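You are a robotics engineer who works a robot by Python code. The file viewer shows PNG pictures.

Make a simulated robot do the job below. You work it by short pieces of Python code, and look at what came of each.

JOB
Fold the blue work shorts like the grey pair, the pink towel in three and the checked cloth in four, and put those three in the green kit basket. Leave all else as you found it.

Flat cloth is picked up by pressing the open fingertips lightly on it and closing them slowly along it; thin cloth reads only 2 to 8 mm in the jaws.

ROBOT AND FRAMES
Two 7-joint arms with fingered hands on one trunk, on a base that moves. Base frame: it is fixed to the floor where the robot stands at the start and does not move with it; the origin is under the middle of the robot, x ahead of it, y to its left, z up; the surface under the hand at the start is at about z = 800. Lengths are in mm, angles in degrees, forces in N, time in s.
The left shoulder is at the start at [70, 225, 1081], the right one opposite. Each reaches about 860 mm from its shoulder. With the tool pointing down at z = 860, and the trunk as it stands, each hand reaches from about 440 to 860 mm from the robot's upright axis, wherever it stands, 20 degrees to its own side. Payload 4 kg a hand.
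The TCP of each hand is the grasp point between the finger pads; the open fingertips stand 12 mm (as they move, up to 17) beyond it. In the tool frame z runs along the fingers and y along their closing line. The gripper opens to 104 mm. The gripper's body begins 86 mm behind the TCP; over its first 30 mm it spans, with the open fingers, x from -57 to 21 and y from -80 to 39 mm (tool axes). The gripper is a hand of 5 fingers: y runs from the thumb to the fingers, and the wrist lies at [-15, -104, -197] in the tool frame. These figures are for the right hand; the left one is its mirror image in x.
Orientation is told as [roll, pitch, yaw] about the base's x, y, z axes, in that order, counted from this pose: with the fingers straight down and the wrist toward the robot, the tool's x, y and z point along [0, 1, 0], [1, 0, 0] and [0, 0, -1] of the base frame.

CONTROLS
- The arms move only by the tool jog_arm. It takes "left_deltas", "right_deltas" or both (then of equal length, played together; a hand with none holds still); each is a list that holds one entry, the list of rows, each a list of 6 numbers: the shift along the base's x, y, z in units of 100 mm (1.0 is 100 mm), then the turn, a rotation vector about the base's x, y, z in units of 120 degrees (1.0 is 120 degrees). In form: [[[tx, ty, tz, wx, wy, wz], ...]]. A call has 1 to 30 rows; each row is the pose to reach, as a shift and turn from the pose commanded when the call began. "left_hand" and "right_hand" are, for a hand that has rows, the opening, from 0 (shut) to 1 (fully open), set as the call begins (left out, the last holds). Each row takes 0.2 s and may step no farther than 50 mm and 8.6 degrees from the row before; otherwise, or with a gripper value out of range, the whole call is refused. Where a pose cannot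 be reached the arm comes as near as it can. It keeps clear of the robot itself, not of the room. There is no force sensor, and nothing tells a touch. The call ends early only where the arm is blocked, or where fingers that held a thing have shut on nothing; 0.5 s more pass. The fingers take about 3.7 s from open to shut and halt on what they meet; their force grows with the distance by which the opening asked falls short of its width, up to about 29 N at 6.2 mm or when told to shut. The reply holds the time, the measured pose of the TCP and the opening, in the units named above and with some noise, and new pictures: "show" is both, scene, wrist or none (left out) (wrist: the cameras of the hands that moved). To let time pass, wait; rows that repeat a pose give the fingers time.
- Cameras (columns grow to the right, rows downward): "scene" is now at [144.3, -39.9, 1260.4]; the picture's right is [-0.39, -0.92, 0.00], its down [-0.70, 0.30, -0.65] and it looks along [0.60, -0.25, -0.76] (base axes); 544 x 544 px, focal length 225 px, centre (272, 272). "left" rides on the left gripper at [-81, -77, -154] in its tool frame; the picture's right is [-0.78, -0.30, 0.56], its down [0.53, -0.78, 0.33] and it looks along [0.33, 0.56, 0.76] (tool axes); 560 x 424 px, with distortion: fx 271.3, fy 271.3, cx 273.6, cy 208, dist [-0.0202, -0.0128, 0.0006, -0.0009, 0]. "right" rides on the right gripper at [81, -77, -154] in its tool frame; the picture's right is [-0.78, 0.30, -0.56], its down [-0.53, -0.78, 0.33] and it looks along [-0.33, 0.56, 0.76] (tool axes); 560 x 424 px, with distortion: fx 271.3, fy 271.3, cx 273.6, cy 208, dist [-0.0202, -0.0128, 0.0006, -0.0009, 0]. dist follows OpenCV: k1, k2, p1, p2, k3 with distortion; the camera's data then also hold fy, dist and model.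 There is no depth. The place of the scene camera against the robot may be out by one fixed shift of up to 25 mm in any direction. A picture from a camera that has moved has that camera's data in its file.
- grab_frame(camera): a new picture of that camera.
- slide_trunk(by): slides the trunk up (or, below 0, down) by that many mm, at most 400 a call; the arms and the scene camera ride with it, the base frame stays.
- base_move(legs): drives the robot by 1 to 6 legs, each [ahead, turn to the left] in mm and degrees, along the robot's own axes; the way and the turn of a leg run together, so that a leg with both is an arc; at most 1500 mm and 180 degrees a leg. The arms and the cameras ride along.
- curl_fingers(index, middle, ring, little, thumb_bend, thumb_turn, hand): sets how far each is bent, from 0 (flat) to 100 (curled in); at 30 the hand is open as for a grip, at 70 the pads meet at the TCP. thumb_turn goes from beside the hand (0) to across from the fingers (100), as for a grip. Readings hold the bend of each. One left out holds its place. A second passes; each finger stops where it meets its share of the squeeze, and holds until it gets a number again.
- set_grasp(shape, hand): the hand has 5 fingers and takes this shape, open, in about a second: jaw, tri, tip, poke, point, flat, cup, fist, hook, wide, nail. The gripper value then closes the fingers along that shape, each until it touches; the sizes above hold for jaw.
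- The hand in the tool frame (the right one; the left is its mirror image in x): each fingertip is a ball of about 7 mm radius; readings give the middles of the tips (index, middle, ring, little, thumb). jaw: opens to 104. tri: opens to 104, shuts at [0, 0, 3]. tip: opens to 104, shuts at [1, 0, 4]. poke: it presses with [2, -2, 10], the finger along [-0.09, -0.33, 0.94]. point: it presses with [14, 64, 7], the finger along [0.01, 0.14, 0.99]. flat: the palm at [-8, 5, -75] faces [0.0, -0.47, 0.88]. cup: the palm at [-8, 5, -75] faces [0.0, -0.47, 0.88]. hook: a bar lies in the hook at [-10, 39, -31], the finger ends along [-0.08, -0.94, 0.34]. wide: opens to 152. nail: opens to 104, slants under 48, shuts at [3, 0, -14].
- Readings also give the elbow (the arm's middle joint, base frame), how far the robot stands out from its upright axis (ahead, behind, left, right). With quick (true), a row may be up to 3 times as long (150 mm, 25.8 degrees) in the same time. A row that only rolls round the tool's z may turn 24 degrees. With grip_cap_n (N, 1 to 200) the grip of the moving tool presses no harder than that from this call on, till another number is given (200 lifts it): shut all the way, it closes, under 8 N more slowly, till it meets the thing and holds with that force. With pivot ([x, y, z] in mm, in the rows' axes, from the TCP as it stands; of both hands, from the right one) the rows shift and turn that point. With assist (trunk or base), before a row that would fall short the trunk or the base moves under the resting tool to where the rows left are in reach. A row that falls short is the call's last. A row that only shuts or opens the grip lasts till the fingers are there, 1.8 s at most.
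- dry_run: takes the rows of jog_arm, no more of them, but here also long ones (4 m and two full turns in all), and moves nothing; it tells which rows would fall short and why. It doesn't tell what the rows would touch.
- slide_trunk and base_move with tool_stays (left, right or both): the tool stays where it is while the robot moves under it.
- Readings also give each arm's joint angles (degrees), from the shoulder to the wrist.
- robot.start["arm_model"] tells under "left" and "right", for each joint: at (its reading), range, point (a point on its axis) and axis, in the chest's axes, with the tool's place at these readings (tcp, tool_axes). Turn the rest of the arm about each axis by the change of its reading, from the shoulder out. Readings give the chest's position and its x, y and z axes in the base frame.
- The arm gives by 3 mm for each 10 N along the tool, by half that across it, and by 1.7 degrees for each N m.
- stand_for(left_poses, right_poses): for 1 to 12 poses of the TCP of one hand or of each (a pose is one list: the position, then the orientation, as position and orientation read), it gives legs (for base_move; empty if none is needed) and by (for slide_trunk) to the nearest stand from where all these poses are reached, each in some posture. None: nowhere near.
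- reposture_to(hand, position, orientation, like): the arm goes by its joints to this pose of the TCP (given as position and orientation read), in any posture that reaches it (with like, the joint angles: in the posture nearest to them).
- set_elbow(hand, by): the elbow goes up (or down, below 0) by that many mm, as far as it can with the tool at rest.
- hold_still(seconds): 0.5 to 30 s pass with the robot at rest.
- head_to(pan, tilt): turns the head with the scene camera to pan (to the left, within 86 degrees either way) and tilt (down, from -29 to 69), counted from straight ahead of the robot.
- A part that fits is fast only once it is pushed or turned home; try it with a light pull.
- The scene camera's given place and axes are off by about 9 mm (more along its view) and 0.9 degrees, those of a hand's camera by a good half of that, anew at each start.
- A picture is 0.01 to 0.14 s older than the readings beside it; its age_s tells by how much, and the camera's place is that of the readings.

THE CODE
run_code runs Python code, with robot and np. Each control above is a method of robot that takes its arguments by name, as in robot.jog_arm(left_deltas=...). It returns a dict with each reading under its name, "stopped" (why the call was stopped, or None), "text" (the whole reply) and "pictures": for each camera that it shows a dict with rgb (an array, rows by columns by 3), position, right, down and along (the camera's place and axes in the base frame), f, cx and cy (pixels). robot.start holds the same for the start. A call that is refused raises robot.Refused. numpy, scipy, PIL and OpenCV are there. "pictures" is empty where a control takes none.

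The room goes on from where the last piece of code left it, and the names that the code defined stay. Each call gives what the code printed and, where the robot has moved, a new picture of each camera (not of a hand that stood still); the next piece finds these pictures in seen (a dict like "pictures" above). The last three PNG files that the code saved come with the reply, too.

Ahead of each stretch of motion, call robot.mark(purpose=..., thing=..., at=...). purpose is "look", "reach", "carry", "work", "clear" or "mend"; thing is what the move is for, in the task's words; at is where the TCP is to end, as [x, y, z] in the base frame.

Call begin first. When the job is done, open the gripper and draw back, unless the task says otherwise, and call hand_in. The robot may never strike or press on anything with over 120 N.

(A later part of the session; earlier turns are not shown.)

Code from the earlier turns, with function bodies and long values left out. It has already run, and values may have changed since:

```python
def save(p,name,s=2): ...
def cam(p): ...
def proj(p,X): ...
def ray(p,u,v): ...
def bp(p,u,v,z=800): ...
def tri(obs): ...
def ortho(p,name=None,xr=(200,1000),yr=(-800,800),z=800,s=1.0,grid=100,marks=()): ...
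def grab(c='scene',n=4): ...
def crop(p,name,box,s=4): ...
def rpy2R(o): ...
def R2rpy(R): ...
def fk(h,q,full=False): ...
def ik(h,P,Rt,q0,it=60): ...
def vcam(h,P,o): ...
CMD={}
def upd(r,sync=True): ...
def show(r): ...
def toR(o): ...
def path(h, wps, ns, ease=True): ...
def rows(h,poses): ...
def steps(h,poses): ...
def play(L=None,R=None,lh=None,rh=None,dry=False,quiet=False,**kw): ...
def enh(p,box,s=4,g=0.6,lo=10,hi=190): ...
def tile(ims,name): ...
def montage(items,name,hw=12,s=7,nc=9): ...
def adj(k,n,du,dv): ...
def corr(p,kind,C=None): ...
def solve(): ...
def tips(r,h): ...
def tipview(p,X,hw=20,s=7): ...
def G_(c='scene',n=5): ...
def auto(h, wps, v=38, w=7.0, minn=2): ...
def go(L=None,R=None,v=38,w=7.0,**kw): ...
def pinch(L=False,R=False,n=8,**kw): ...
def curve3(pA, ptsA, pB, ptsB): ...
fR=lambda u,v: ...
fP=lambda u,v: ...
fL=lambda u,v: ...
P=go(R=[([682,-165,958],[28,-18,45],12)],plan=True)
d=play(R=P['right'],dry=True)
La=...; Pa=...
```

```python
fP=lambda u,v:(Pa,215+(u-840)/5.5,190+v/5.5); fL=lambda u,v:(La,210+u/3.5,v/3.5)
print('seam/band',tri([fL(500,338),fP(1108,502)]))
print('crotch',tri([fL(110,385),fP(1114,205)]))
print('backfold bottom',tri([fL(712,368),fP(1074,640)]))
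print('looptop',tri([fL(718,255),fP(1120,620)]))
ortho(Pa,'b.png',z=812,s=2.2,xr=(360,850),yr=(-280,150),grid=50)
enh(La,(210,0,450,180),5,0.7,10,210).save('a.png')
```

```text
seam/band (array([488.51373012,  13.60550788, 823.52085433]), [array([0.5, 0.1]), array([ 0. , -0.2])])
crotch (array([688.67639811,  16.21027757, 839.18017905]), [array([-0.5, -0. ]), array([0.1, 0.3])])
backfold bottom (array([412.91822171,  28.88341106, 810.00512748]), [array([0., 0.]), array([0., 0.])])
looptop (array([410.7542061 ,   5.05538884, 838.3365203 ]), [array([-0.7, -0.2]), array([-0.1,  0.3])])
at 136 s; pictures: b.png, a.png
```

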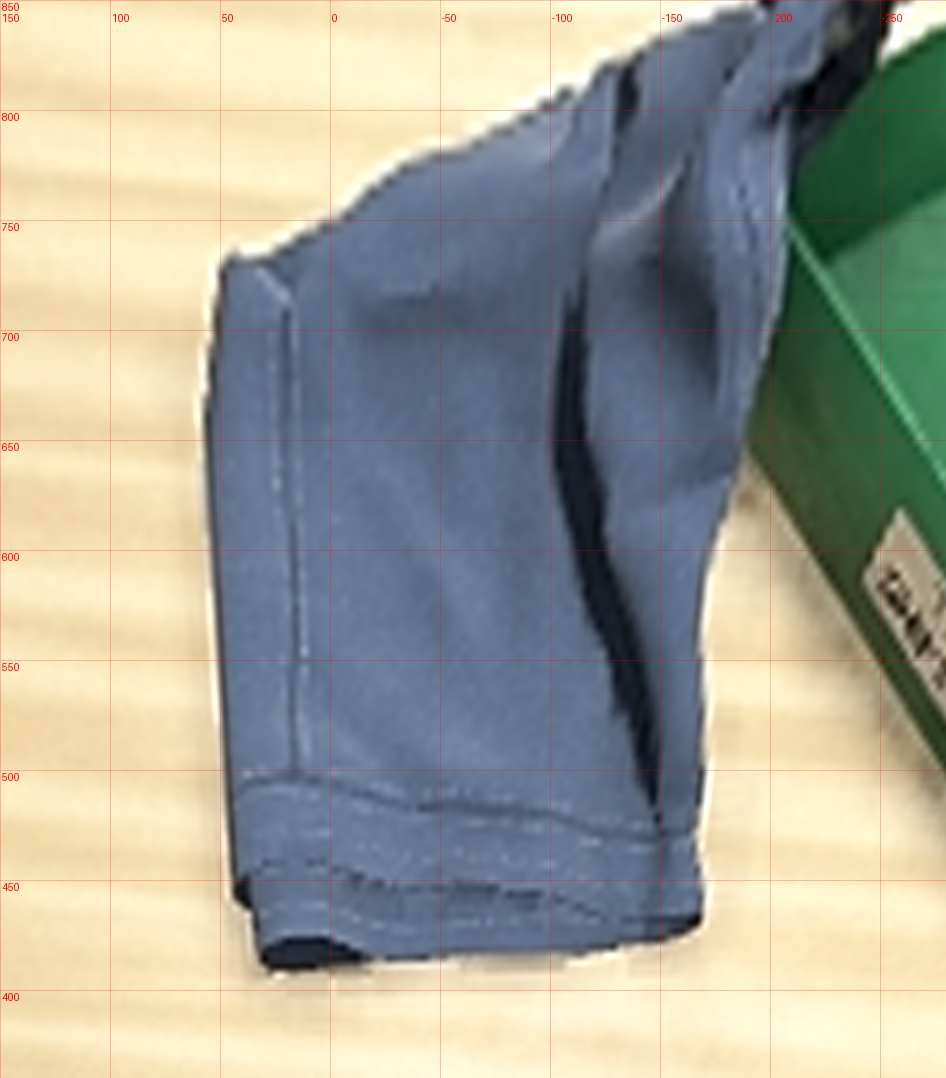

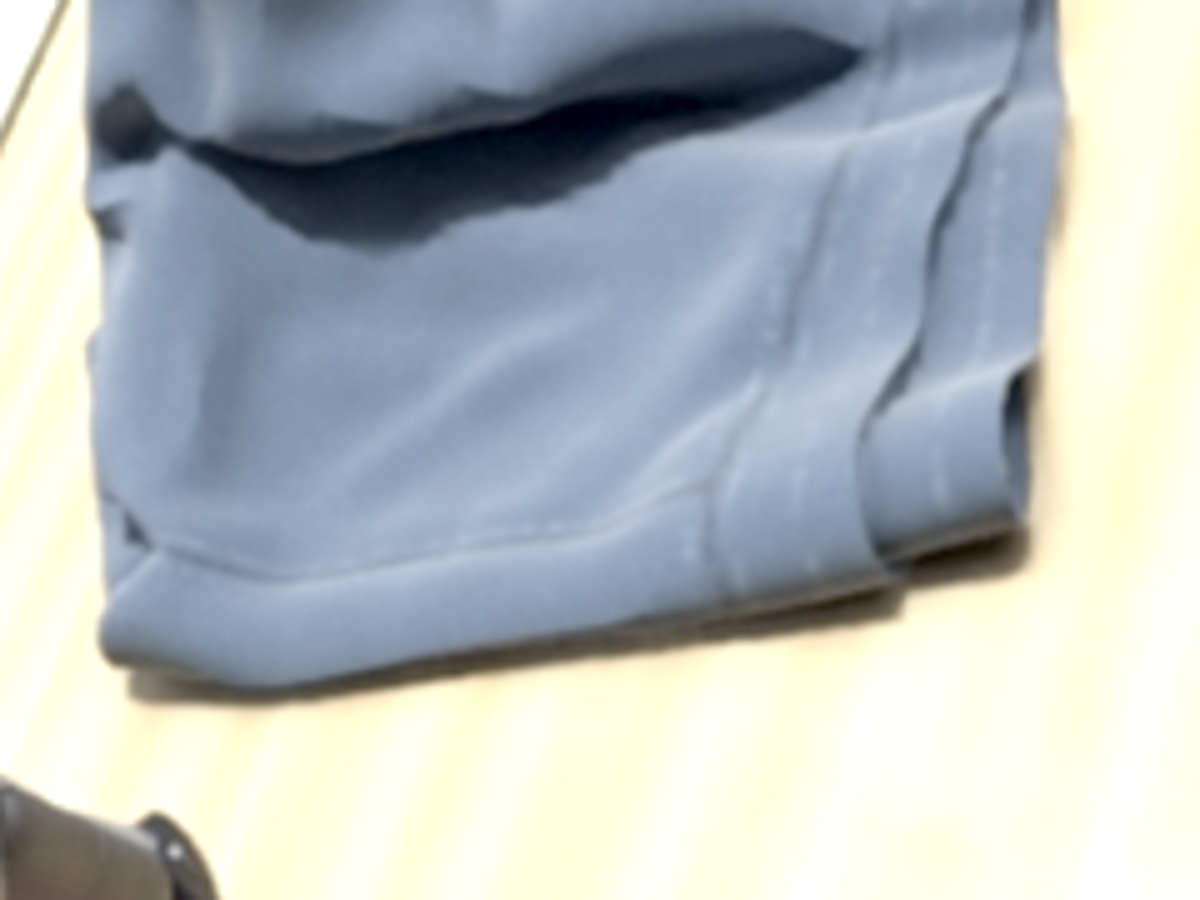

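```python
robot.mark(purpose='mend',thing='blue work shorts (slide the top half back onto the lower one)',at=[445,25,820])
P=go(L=[([448,-42,870],[0,0,-15]),([448,-45,835],None,18),([448,-45,820],None,6)],plan=True)
d=play(L=P['left'],dry=True)
if 'every row is in reach' in d['text']:
    r=play(L=P['left'],lh=0.2); print(tips(r,'left').round())
    Lb=G_('left',2)
    r=go(L=[([443,15,820],None,8)],R=[([678,-105,935],None)])
    La=G_('left',3); Pa=G_('scene',3); Ra=G_('right',2)
    tile([enh(Lb,(200,60,560,424),2,0.7,10,210),enh(La,(200,60,560,424),2,0.7,10,210)],'a.png'); ortho(Pa,'b.png',z=812,s=2.2,xr=(360,850),yr=(-280,150),grid=50)
```

```text
L steps [45.7  3.3]
every row is in reach
left fingertips at the last pose, as now bent (base frame): [[478.0, -59.0, 816.0], [482.0, -43.0, 816.0], [487.0, -27.0, 819.0], [492.0, -12.0, 832.0], [415.0, -36.0, 817.0]]
t 139.7 stopped None chest [0.3, -0.1, 1230.8] base [-1.0, -0.5, -0.0]
  left [447.1, -45.2, 820.2] [0.1, 0.1, -15.2] w 20.2 q [30.9, 13.0, -66.1, 105.4, 4.2, -83.3, 54.4] elb [244.0, 281.0, 956.0]
  right [682.2, -165.4, 957.7] [28.0, -18.1, 44.9] w 0.0 q [62.6, 28.4, -51.3, 43.2, 115.0, -65.8, -47.3] elb [340.0, -368.0, 1105.0]
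[[462. -55. 816.]
 [466. -39. 816.]
 [472. -22. 819.]
 [477.  -9. 832.]
 [430. -41. 817.]]
t 141.8 stopped None chest [0.2, -0.2, 1231.3] base [-1.0, -0.5, -0.0]
  left [442.4, 15.5, 820.4] [0.1, 0.1, -15.2] w 20.2 q [28.9, 23.4, -63.8, 113.0, 7.4, -80.7, 53.3] elb [227.0, 339.0, 964.0]
  right [678.2, -105.1, 934.7] [27.9, -18.1, 44.9] w 0.0 q [59.8, 24.3, -52.1, 46.9, 111.6, -59.3, -43.8] elb [342.0, -346.0, 1087.0]
at 142 s; pictures: scene, right, left, a.png, b.png
```

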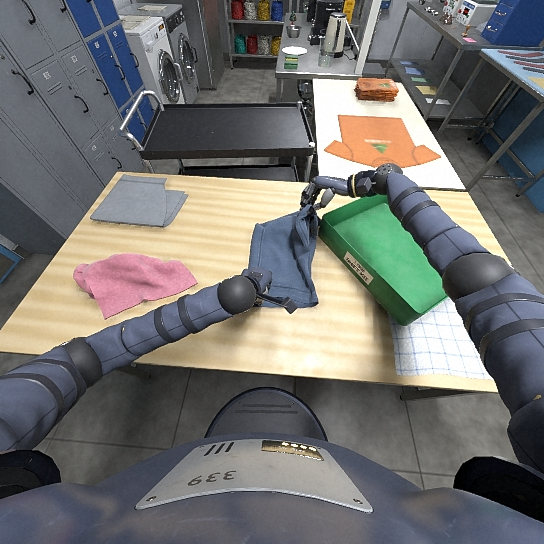

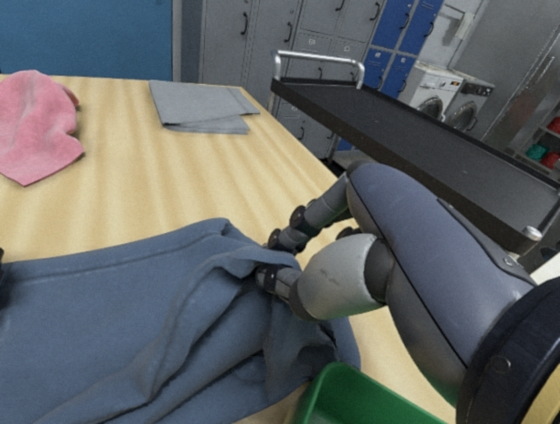

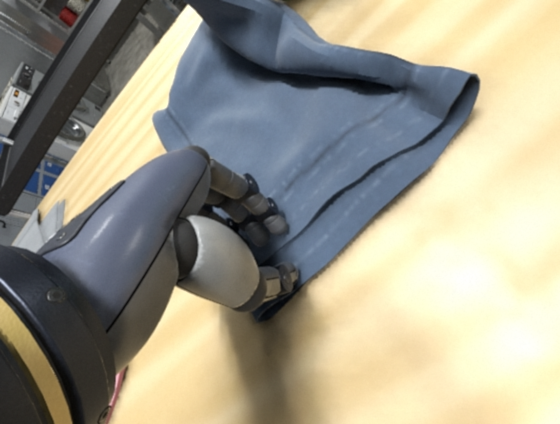

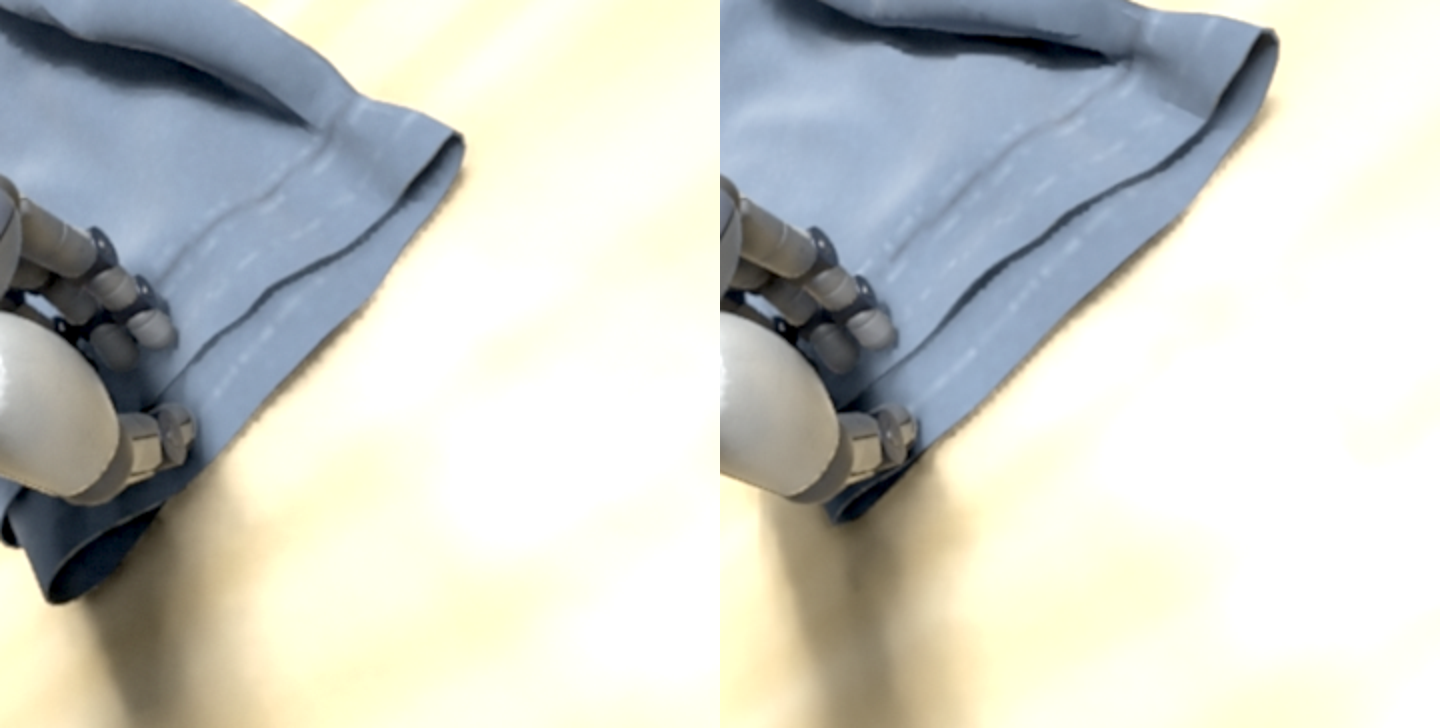

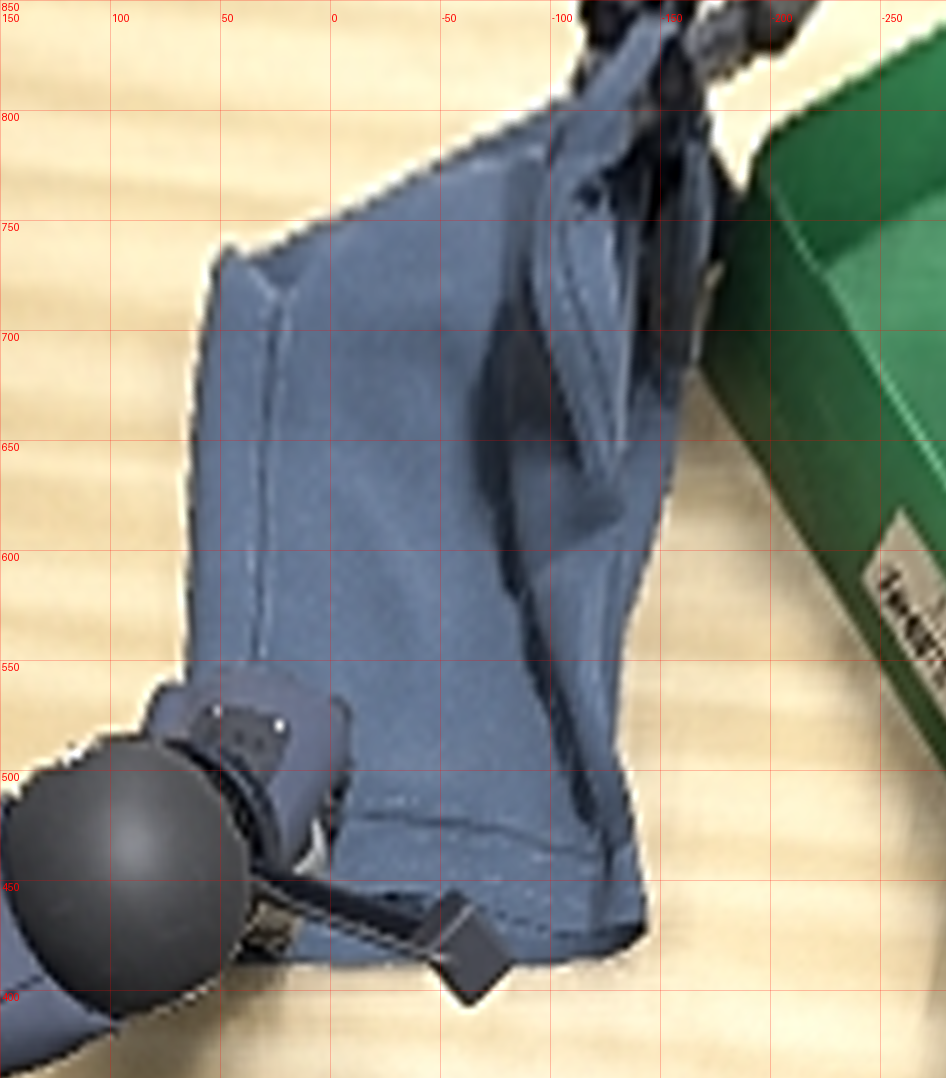

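```python
r=go(L=[([445,15,818],None,2),([443,58,818],None,7)],R=[([678,-100,930],None),([672,-70,915],None)])
La=G_('left',3); Pa=G_('scene',3); Ra=G_('right',2)
enh(La,(200,20,560,384),2.8,0.7,10,210).save('a.png'); ortho(Pa,'b.png',z=812,s=2.2,xr=(360,850),yr=(-280,150),grid=50)
```

```text
t 143.8 stopped None chest [0.2, -0.1, 1231.5] base [-1.0, -0.5, -0.0]
  left [442.5, 58.4, 819.0] [0.0, 0.1, -15.2] w 20.2 q [27.7, 30.8, -61.9, 116.5, 10.3, -77.1, 52.6] elb [214.0, 379.0, 977.0]
  right [672.1, -69.6, 914.7] [27.9, -18.1, 44.9] w 0.0 q [57.7, 21.5, -52.7, 48.2, 109.5, -55.4, -42.6] elb [341.0, -331.0, 1074.0]
at 144 s; pictures: scene, right, left, a.png, b.png
```

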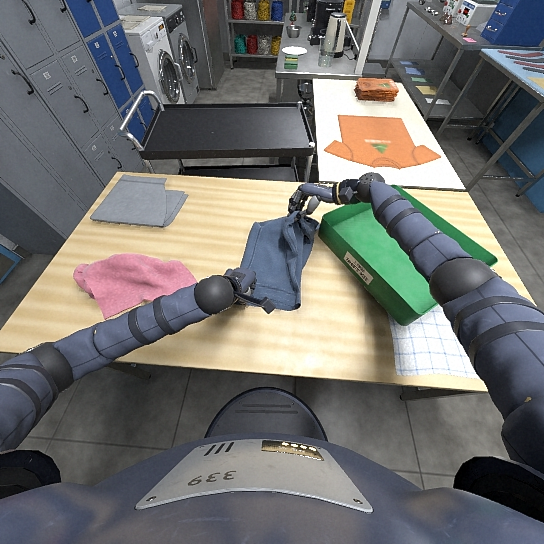

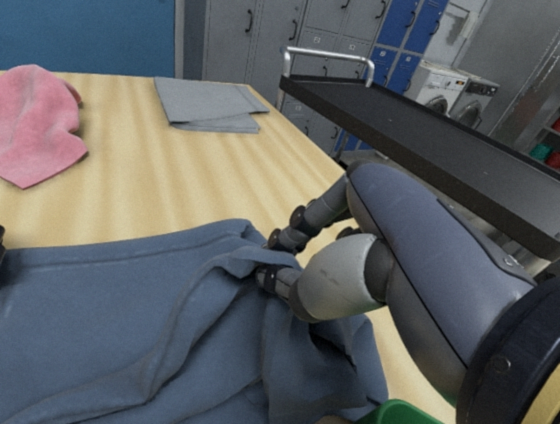

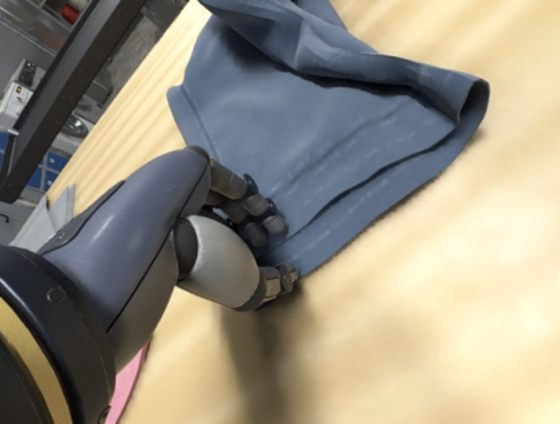

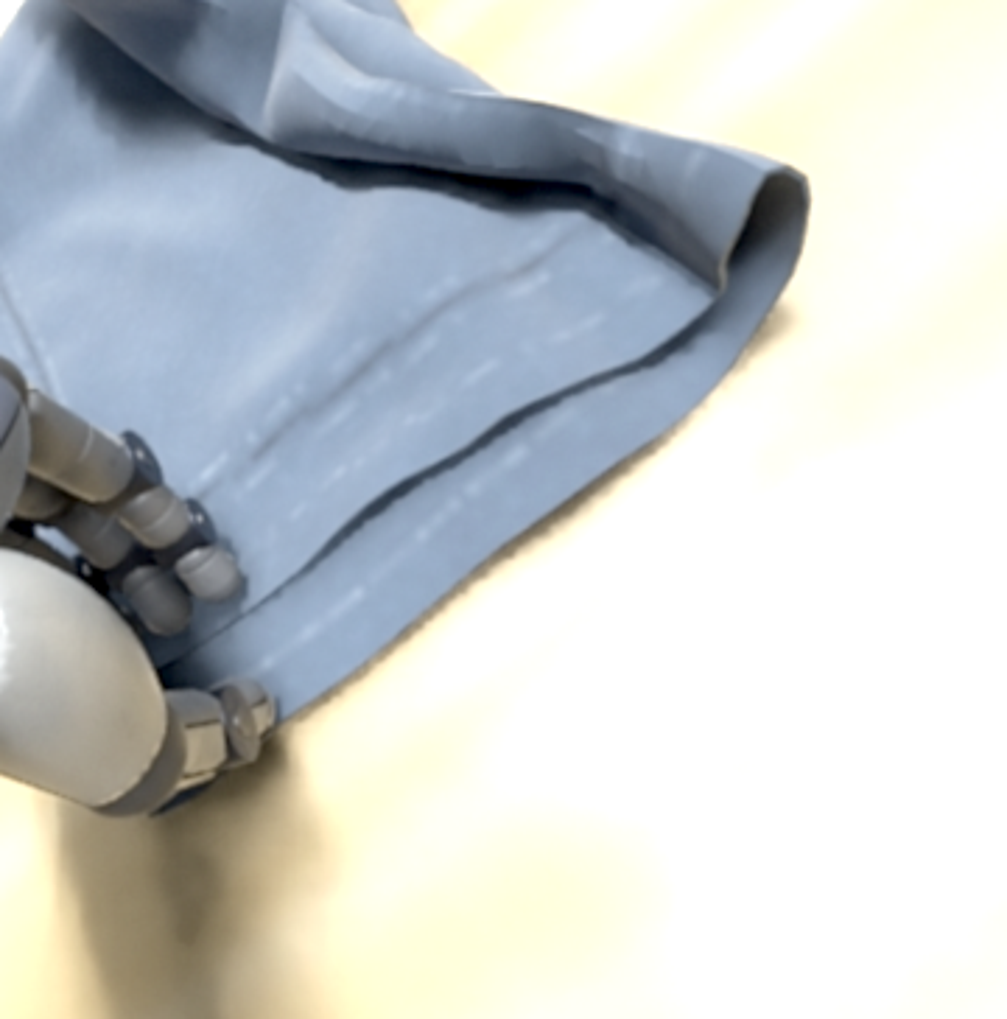

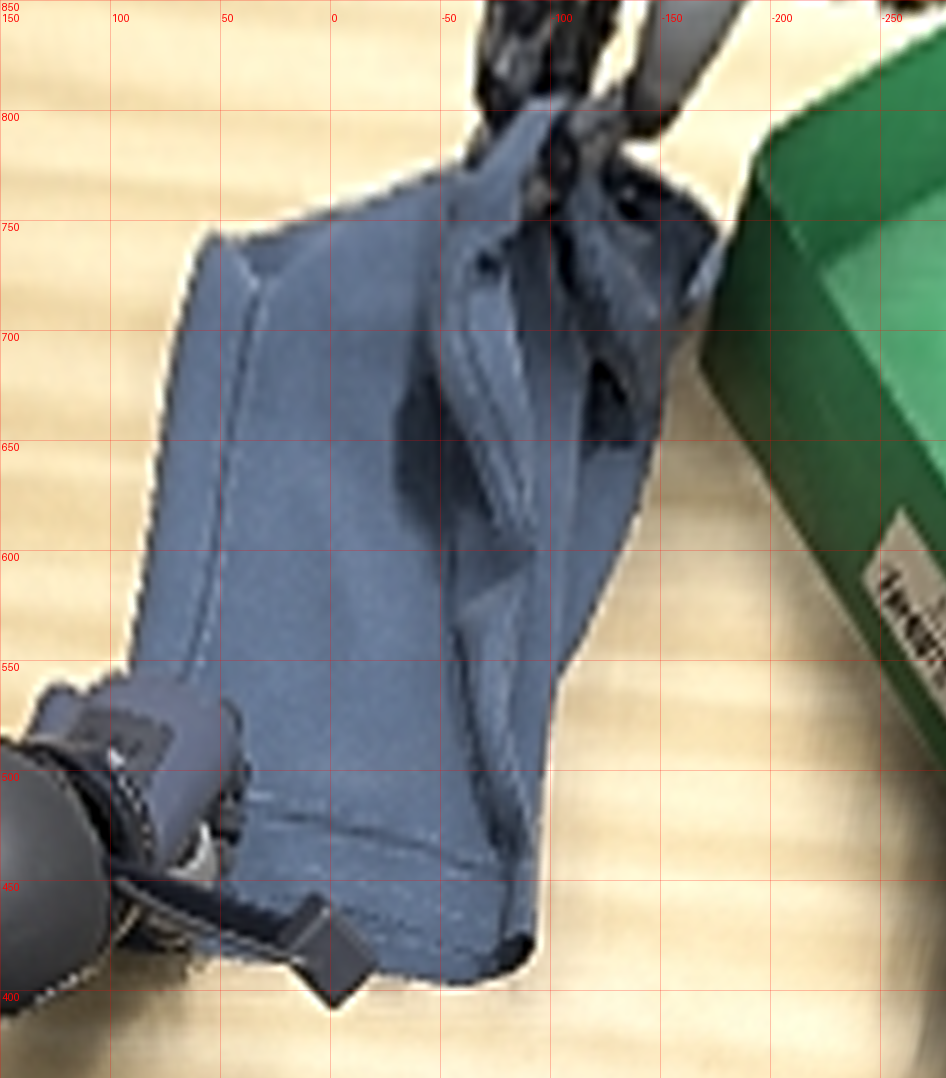

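```python
robot.mark(purpose='clear',thing='blue work shorts (upper leg)',at=[675,-118,897])
r=go(R=[([675,-120,897],None,14)],quiet=True)
r=play(R=[CMD['right']]*2,rh=0.5,quiet=True)
robot.mark(purpose='mend',thing='blue work shorts (take the top waist corner to lay it anew)',at=[440,-100,830])
r=go(R=[([665,-125,965],[20,-15,50],25),([460,-150,925],[0,0,85])],L=[([442,60,860],None,20),([440,150,930],[0,0,-40])])
La=G_('left',3); Pa=G_('scene',3); Ra=G_('right',3)
tile([enh(La,(280,0,560,250),2.8,0.7,10,210),enh(Ra,(80,60,360,360),2.8,0.6,5,200)],'a.png'); ortho(Pa,'b.png',z=812,s=2.2,xr=(360,850),yr=(-280,150),grid=50)
```

```text
t 149.5 stopped None chest [0.1, 0.0, 1231.5] base [-1.0, -0.5, -0.0]
  left [439.8, 150.4, 931.2] [0.3, 0.1, -40.2] w 20.2 q [37.6, 54.9, -50.8, 128.1, 50.5, -66.4, 21.9] elb [203.0, 486.0, 1079.0]
  right [459.1, -149.9, 924.7] [-0.3, 0.1, 85.0] w 52.2 q [54.8, 53.2, -64.6, 107.7, 92.4, -62.8, -40.7] elb [248.0, -478.0, 1116.0]
at 150 s; pictures: scene, right, left, a.png, b.png
```

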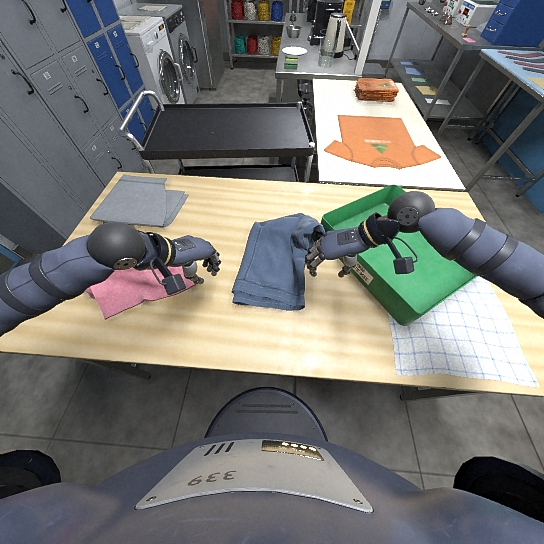

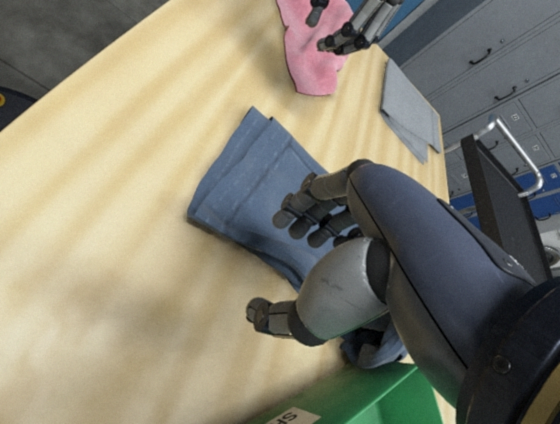

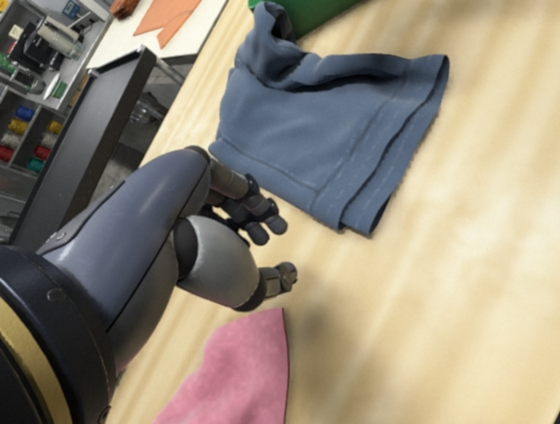

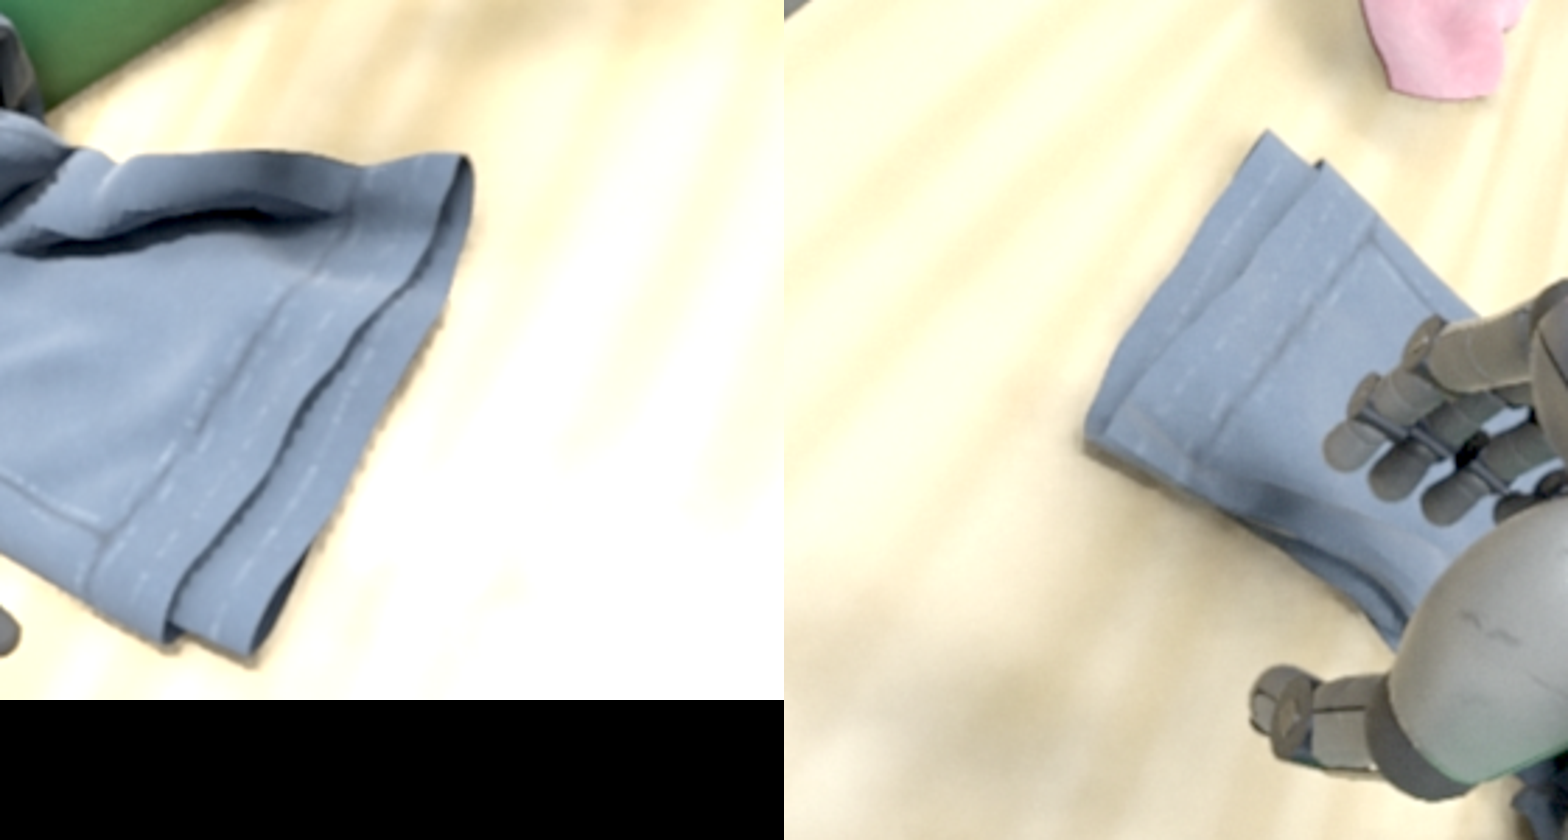

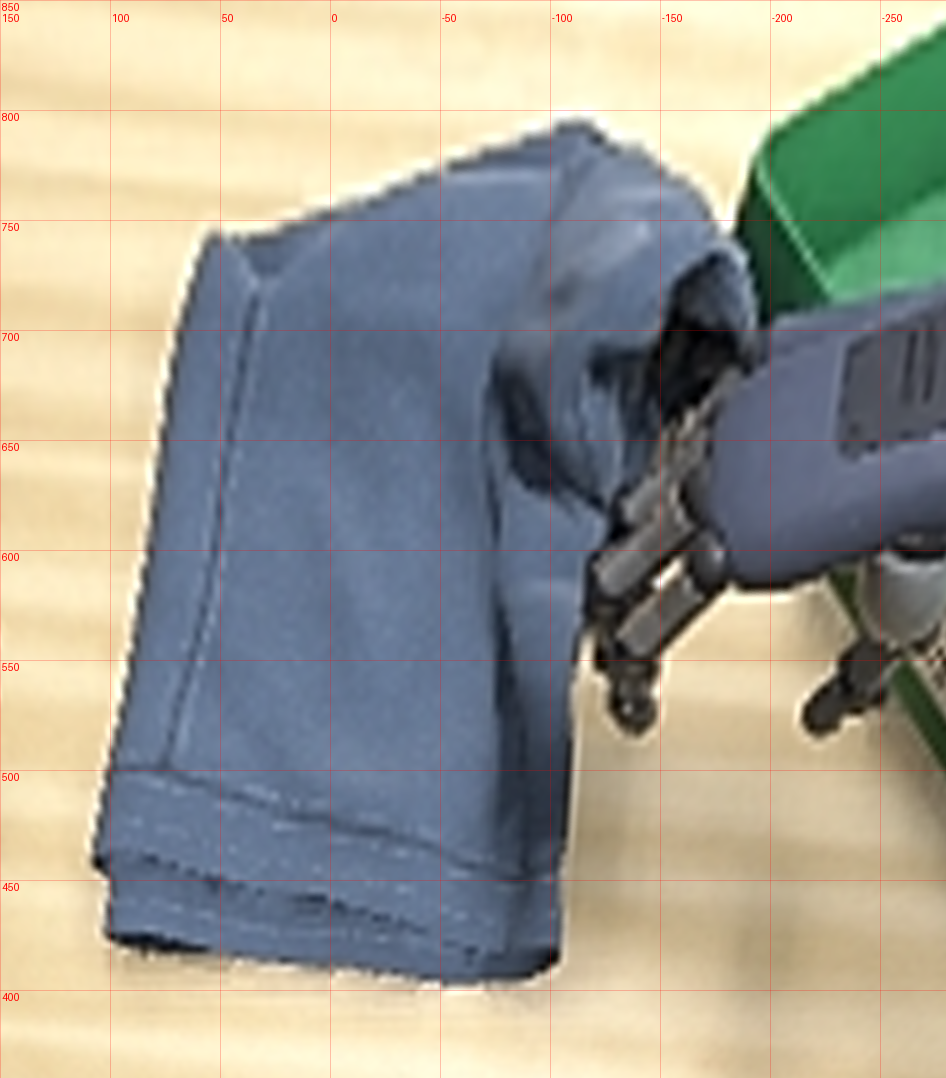

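```python
def oP(u,v,z=812,s=2.2,x1=850,y1=150): return proj(Pa,[x1-v/s,y1-u/s,z])
fR=lambda u,v:(Ra,80+(u-784)/2.8,60+v/2.8); fL=lambda u,v:(La,280+u/2.8,v/2.8)
print('corner',tri([fL(463,154),fR(1093,437),(Pa,*oP(558,950))]))
print('band end',tri([fL(358,167),fR(1188,478),(Pa,*oP(565,865))]))
print('fold',tri([fL(252,653),fR(1268,130),(Pa,*oP(105,932))]))
print('seam',tri([fL(104,535),fR(1370,242),(Pa,*oP(166,768))]))
tile([enh(La,(380,30,470,130),8,0.7,10,210),enh(Ra,(170,170,280,270),8,0.6,5,200)],'a.png')
```

```text
corner (array([ 411.30018174, -103.07810488,  825.24560129]), [array([0.1, 0.8]), array([ 1.7, -0.7]), array([0.6, 0.3])])
band end (array([ 449.35553658, -103.00963359,  824.9945542 ]), [array([ 0.7, -0.9]), array([0.7, 1. ]), array([-0.5,  0.2])])
fold (array([426.34021753, 100.9107793 , 810.84122289]), [array([-2.8,  0.3]), array([-1.2, -0.9]), array([0.5, 0.2])])
seam (array([500.44911893,  72.64019145, 814.33428699]), [array([-0.3,  1. ]), array([-0.3, -0.5]), array([ 0.5, -0.2])])
at 150 s; pictures: a.png
```

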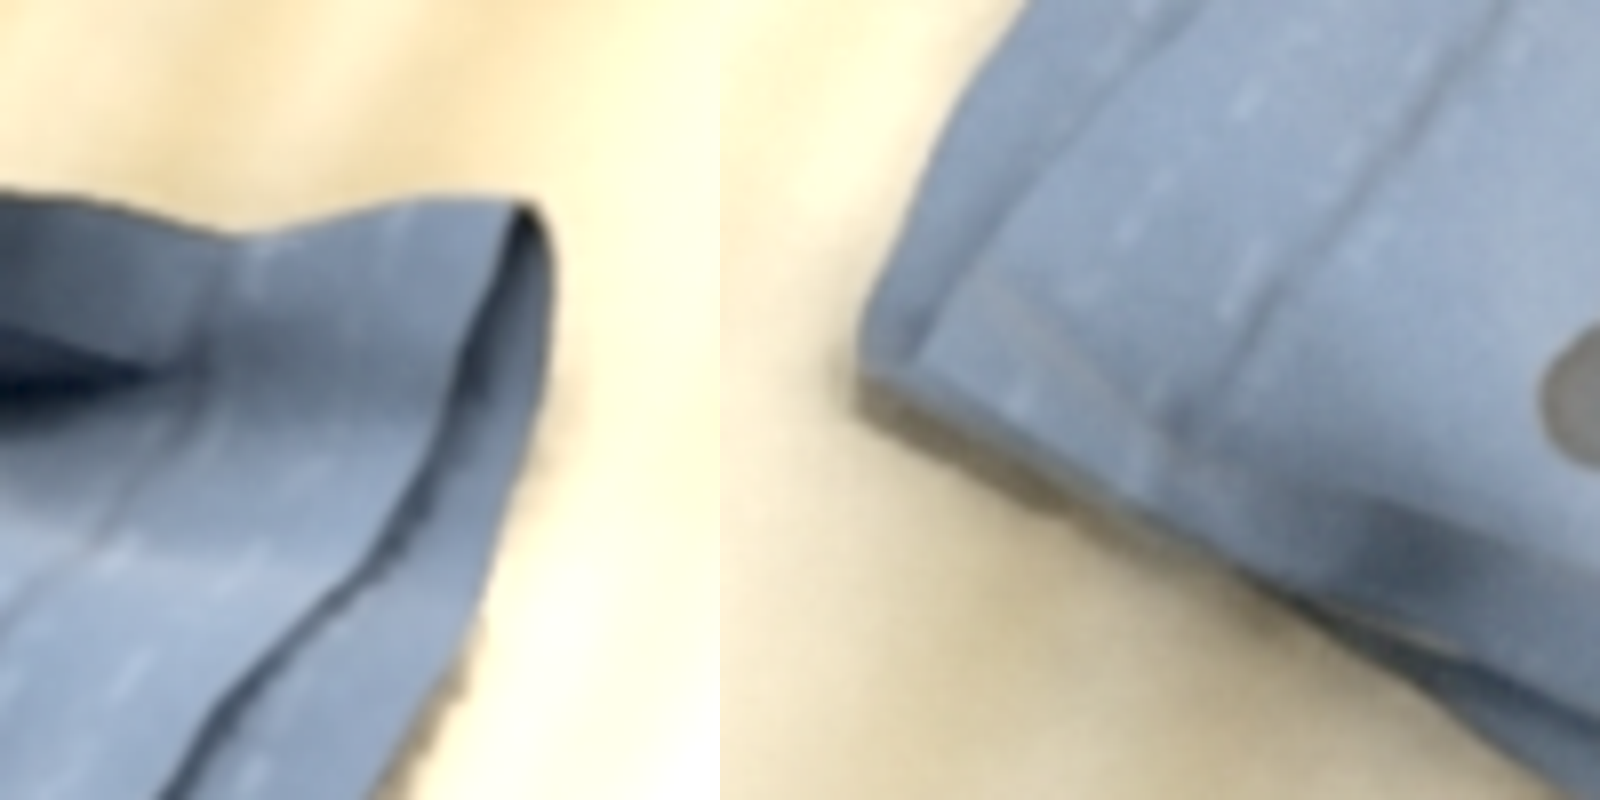

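```python
P=go(R=[([428,-112,865],[0,-25,86]),([428,-102,835],None,15),([428,-98,826],None,5)],plan=True)
d=play(R=P['right'],dry=True)
if 'every row is in reach' in d['text']:
    r=play(R=P['right'],rh=0.45); print(tips(r,'right').round())
    Ra=G_('right',2)
    r=play(R=path('right',[([428,-90,823],None),([428,-84,818],None)],[4,5],ease=False),rh=0.0); print(r['right_fingertips'])
    Rb=G_('right',2);Lb=G_('left',2)
    r=go(R=[([428,-62,865],[0,-20,86],14),([432,15,925],[0,-10,86],18)])
    Rc=G_('right',3);La=G_('left',3);Pa=G_('scene',3)
    tile([enh(x,(150,160,370,424),2.3,0.6,5,200) for x in (Ra,Rb,Rc)],'a.png'); tile([enh(La,(280,0,560,280),2.8,0.7,10,210),enh(Pa,(205,200,335,325),6,0.7,5,200)],'b.png')
```

```text
R steps [23.8  6.9]
every row is in reach
right fingertips at the last pose, as now bent (base frame): [[424.0, -66.0, 836.0], [441.0, -68.0, 837.0], [457.0, -69.0, 840.0], [473.0, -74.0, 852.0], [426.0, -128.0, 808.0]]
t 151.4 stopped None chest [0.2, 0.0, 1230.3] base [-1.0, -0.5, -0.0]
  left [439.8, 150.2, 930.8] [0.2, 0.2, -40.1] w 20.2 q [37.7, 54.8, -50.8, 128.2, 50.6, -66.7, 22.0] elb [204.0, 486.0, 1078.0]
  right [428.2, -98.3, 825.8] [0.2, -24.9, 85.8] w 46.4 q [30.7, 49.3, -58.5, 97.3, 114.8, -44.2, -78.2] elb [195.0, -464.0, 1039.0]
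[[ 425.  -69.  834.]
 [ 441.  -70.  835.]
 [ 457.  -72.  839.]
 [ 474.  -76.  851.]
 [ 427. -127.  809.]]
t 153.7 stopped None chest [0.1, 0.0, 1230.3] base [-1.0, -0.5, -0.0]
  left [439.8, 150.1, 930.8] [0.2, 0.2, -40.1] w 20.2 q [37.7, 54.8, -50.8, 128.2, 50.6, -66.7, 22.0] elb [204.0, 486.0, 1078.0]
  right [427.9, -83.9, 818.1] [0.1, -24.8, 85.8] w 0.0 q [30.7, 47.2, -59.5, 96.6, 112.9, -43.0, -77.3] elb [200.0, -455.0, 1032.0]
[[7.8, 5.2, 4.2], [-8.5, 3.9, 5.3], [-27.2, 0.0, 0.4], [-42.3, 2.3, -12.1], [1.1, -9.3, 3.7]]
t 156.2 stopped None chest [0.4, 0.4, 1232.0] base [-1.0, -0.5, -0.0]
  left [440.0, 150.4, 930.7] [0.2, 0.2, -40.1] w 20.2 q [37.5, 54.8, -50.9, 128.0, 50.4, -66.5, 22.0] elb [204.0, 486.0, 1079.0]
  right [432.2, 15.7, 924.9] [0.2, -9.9, 86.0] w 0.0 q [56.4, 35.8, -72.7, 109.2, 80.6, -50.9, -23.3] elb [305.0, -403.0, 1083.0]
at 156 s; pictures: scene, right, a.png, b.png
```

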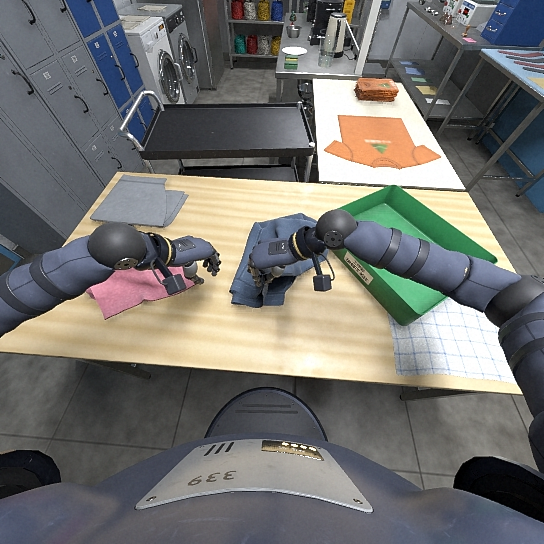

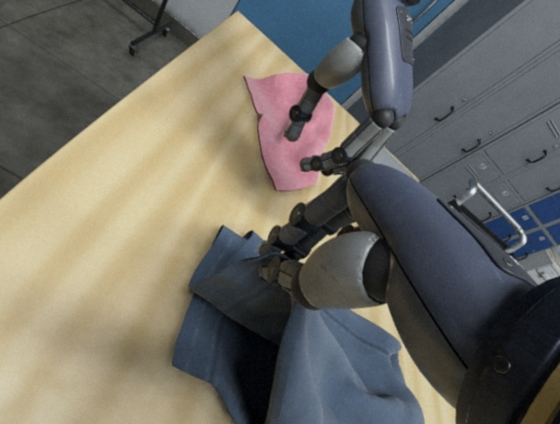

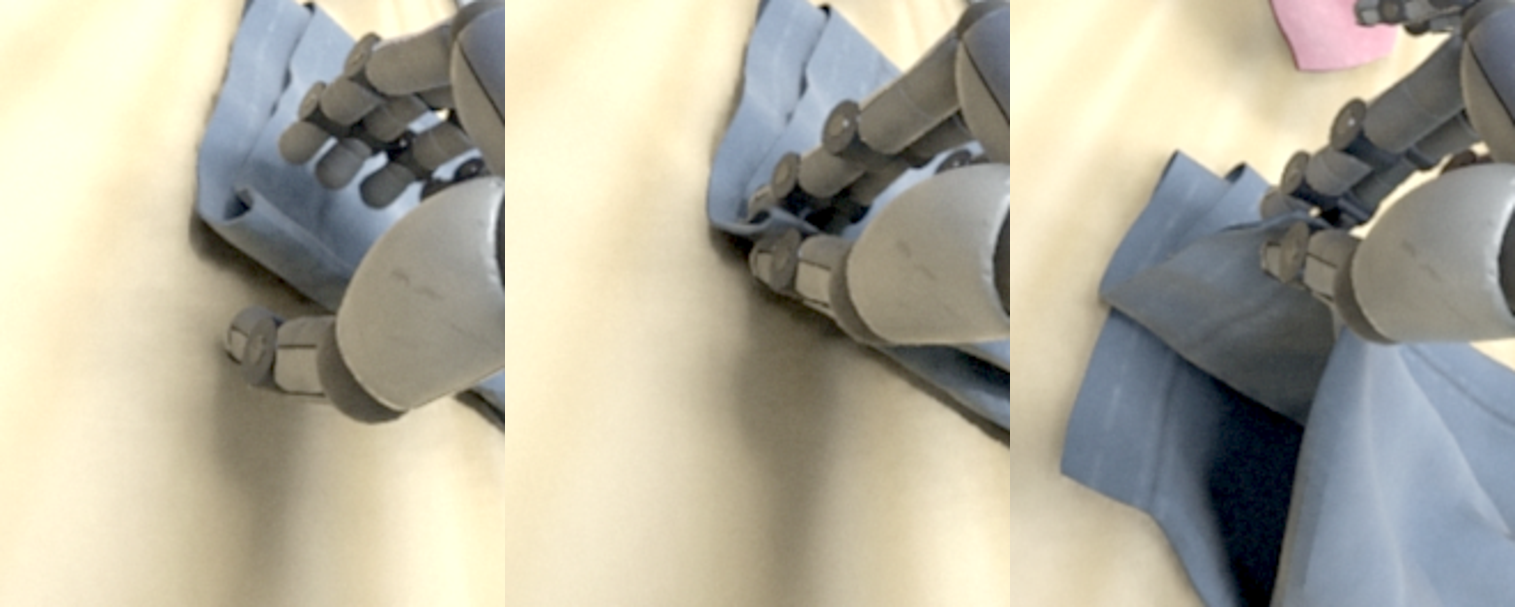

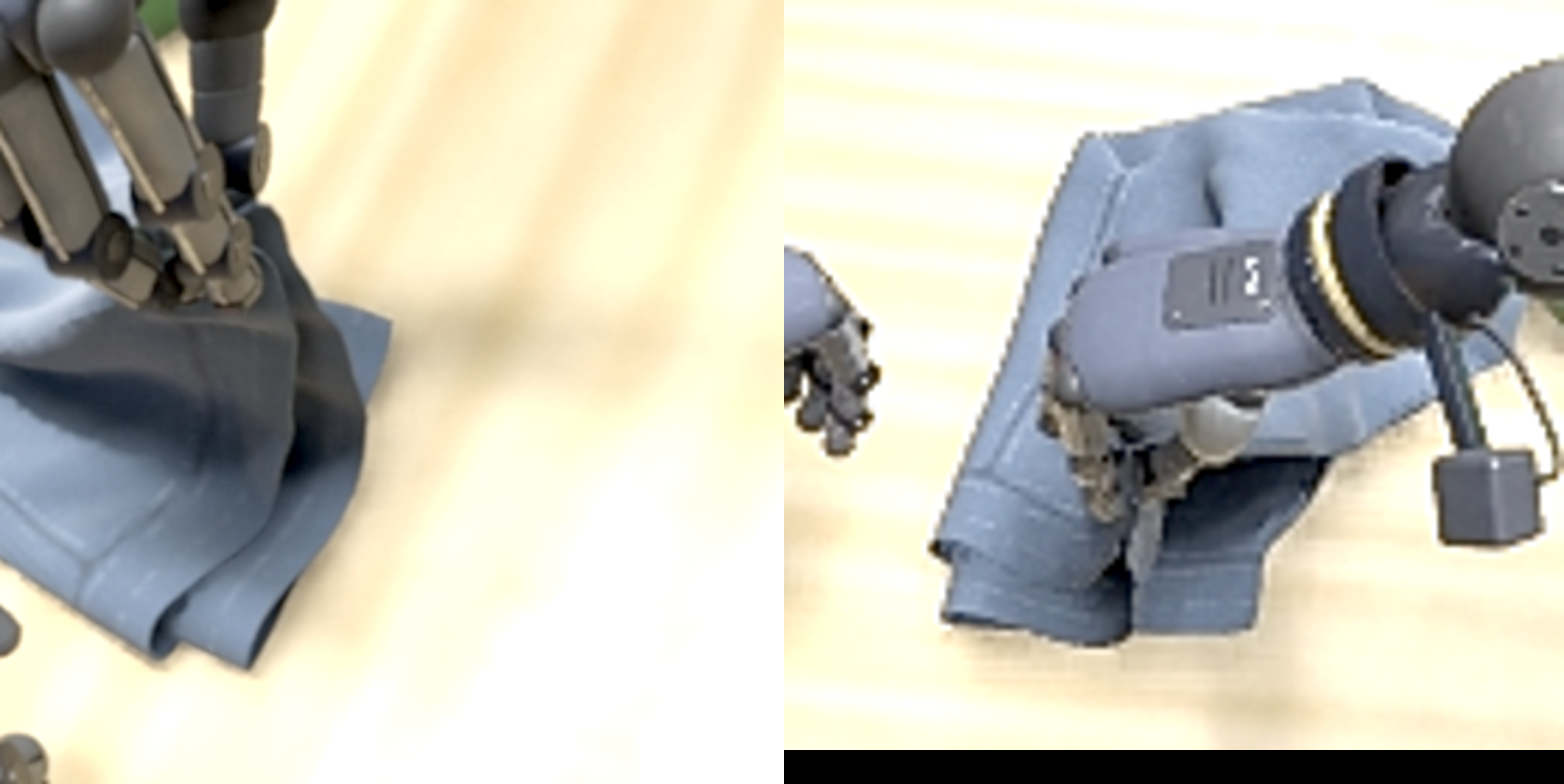

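```python
X,e=tri([(Rc,150+(1062-1010)/2.3,160+472/2.3),(Pa,205+(1255-784)/6,200+628/6),(La,280+391/2.8,321/2.8)]); print(X,e)
robot.mark(purpose='work',thing='blue work shorts (lay the top half on the centre seam)',at=[float(X[0]+12),float(X[1]+20),826])
r=go(L=[([440,310,960],[0,0,-50])],R=[([450,135,975],[0,-5,86],20)])
Rc=G_('right',3);La=G_('left',3);Pa=G_('scene',3)
tile([enh(La,(240,0,520,280),2.8,0.7,10,210),enh(Pa,(185,190,335,325),5.5,0.7,5,200)],'b.png')
```

```text
[423.02236674 -45.01197482 803.84009349] [array([-0.8,  0.3]), array([-0.1, -0. ]), array([-0.4, -0.2])]
t 158.2 stopped None chest [0.3, -0.1, 1232.0] base [-1.0, -0.5, -0.0]
  left [439.9, 310.4, 960.5] [-0.2, 0.0, -49.9] w 20.2 q [32.7, 82.1, -42.6, 117.3, 93.5, -49.7, -22.9] elb [114.0, 550.0, 1191.0]
  right [450.7, 134.7, 975.0] [0.0, -5.1, 85.8] w 0.0 q [66.5, 13.1, -74.2, 95.9, 74.4, -60.0, -9.6] elb [371.0, -281.0, 1107.0]
at 158 s; pictures: scene, right, left, b.png
```

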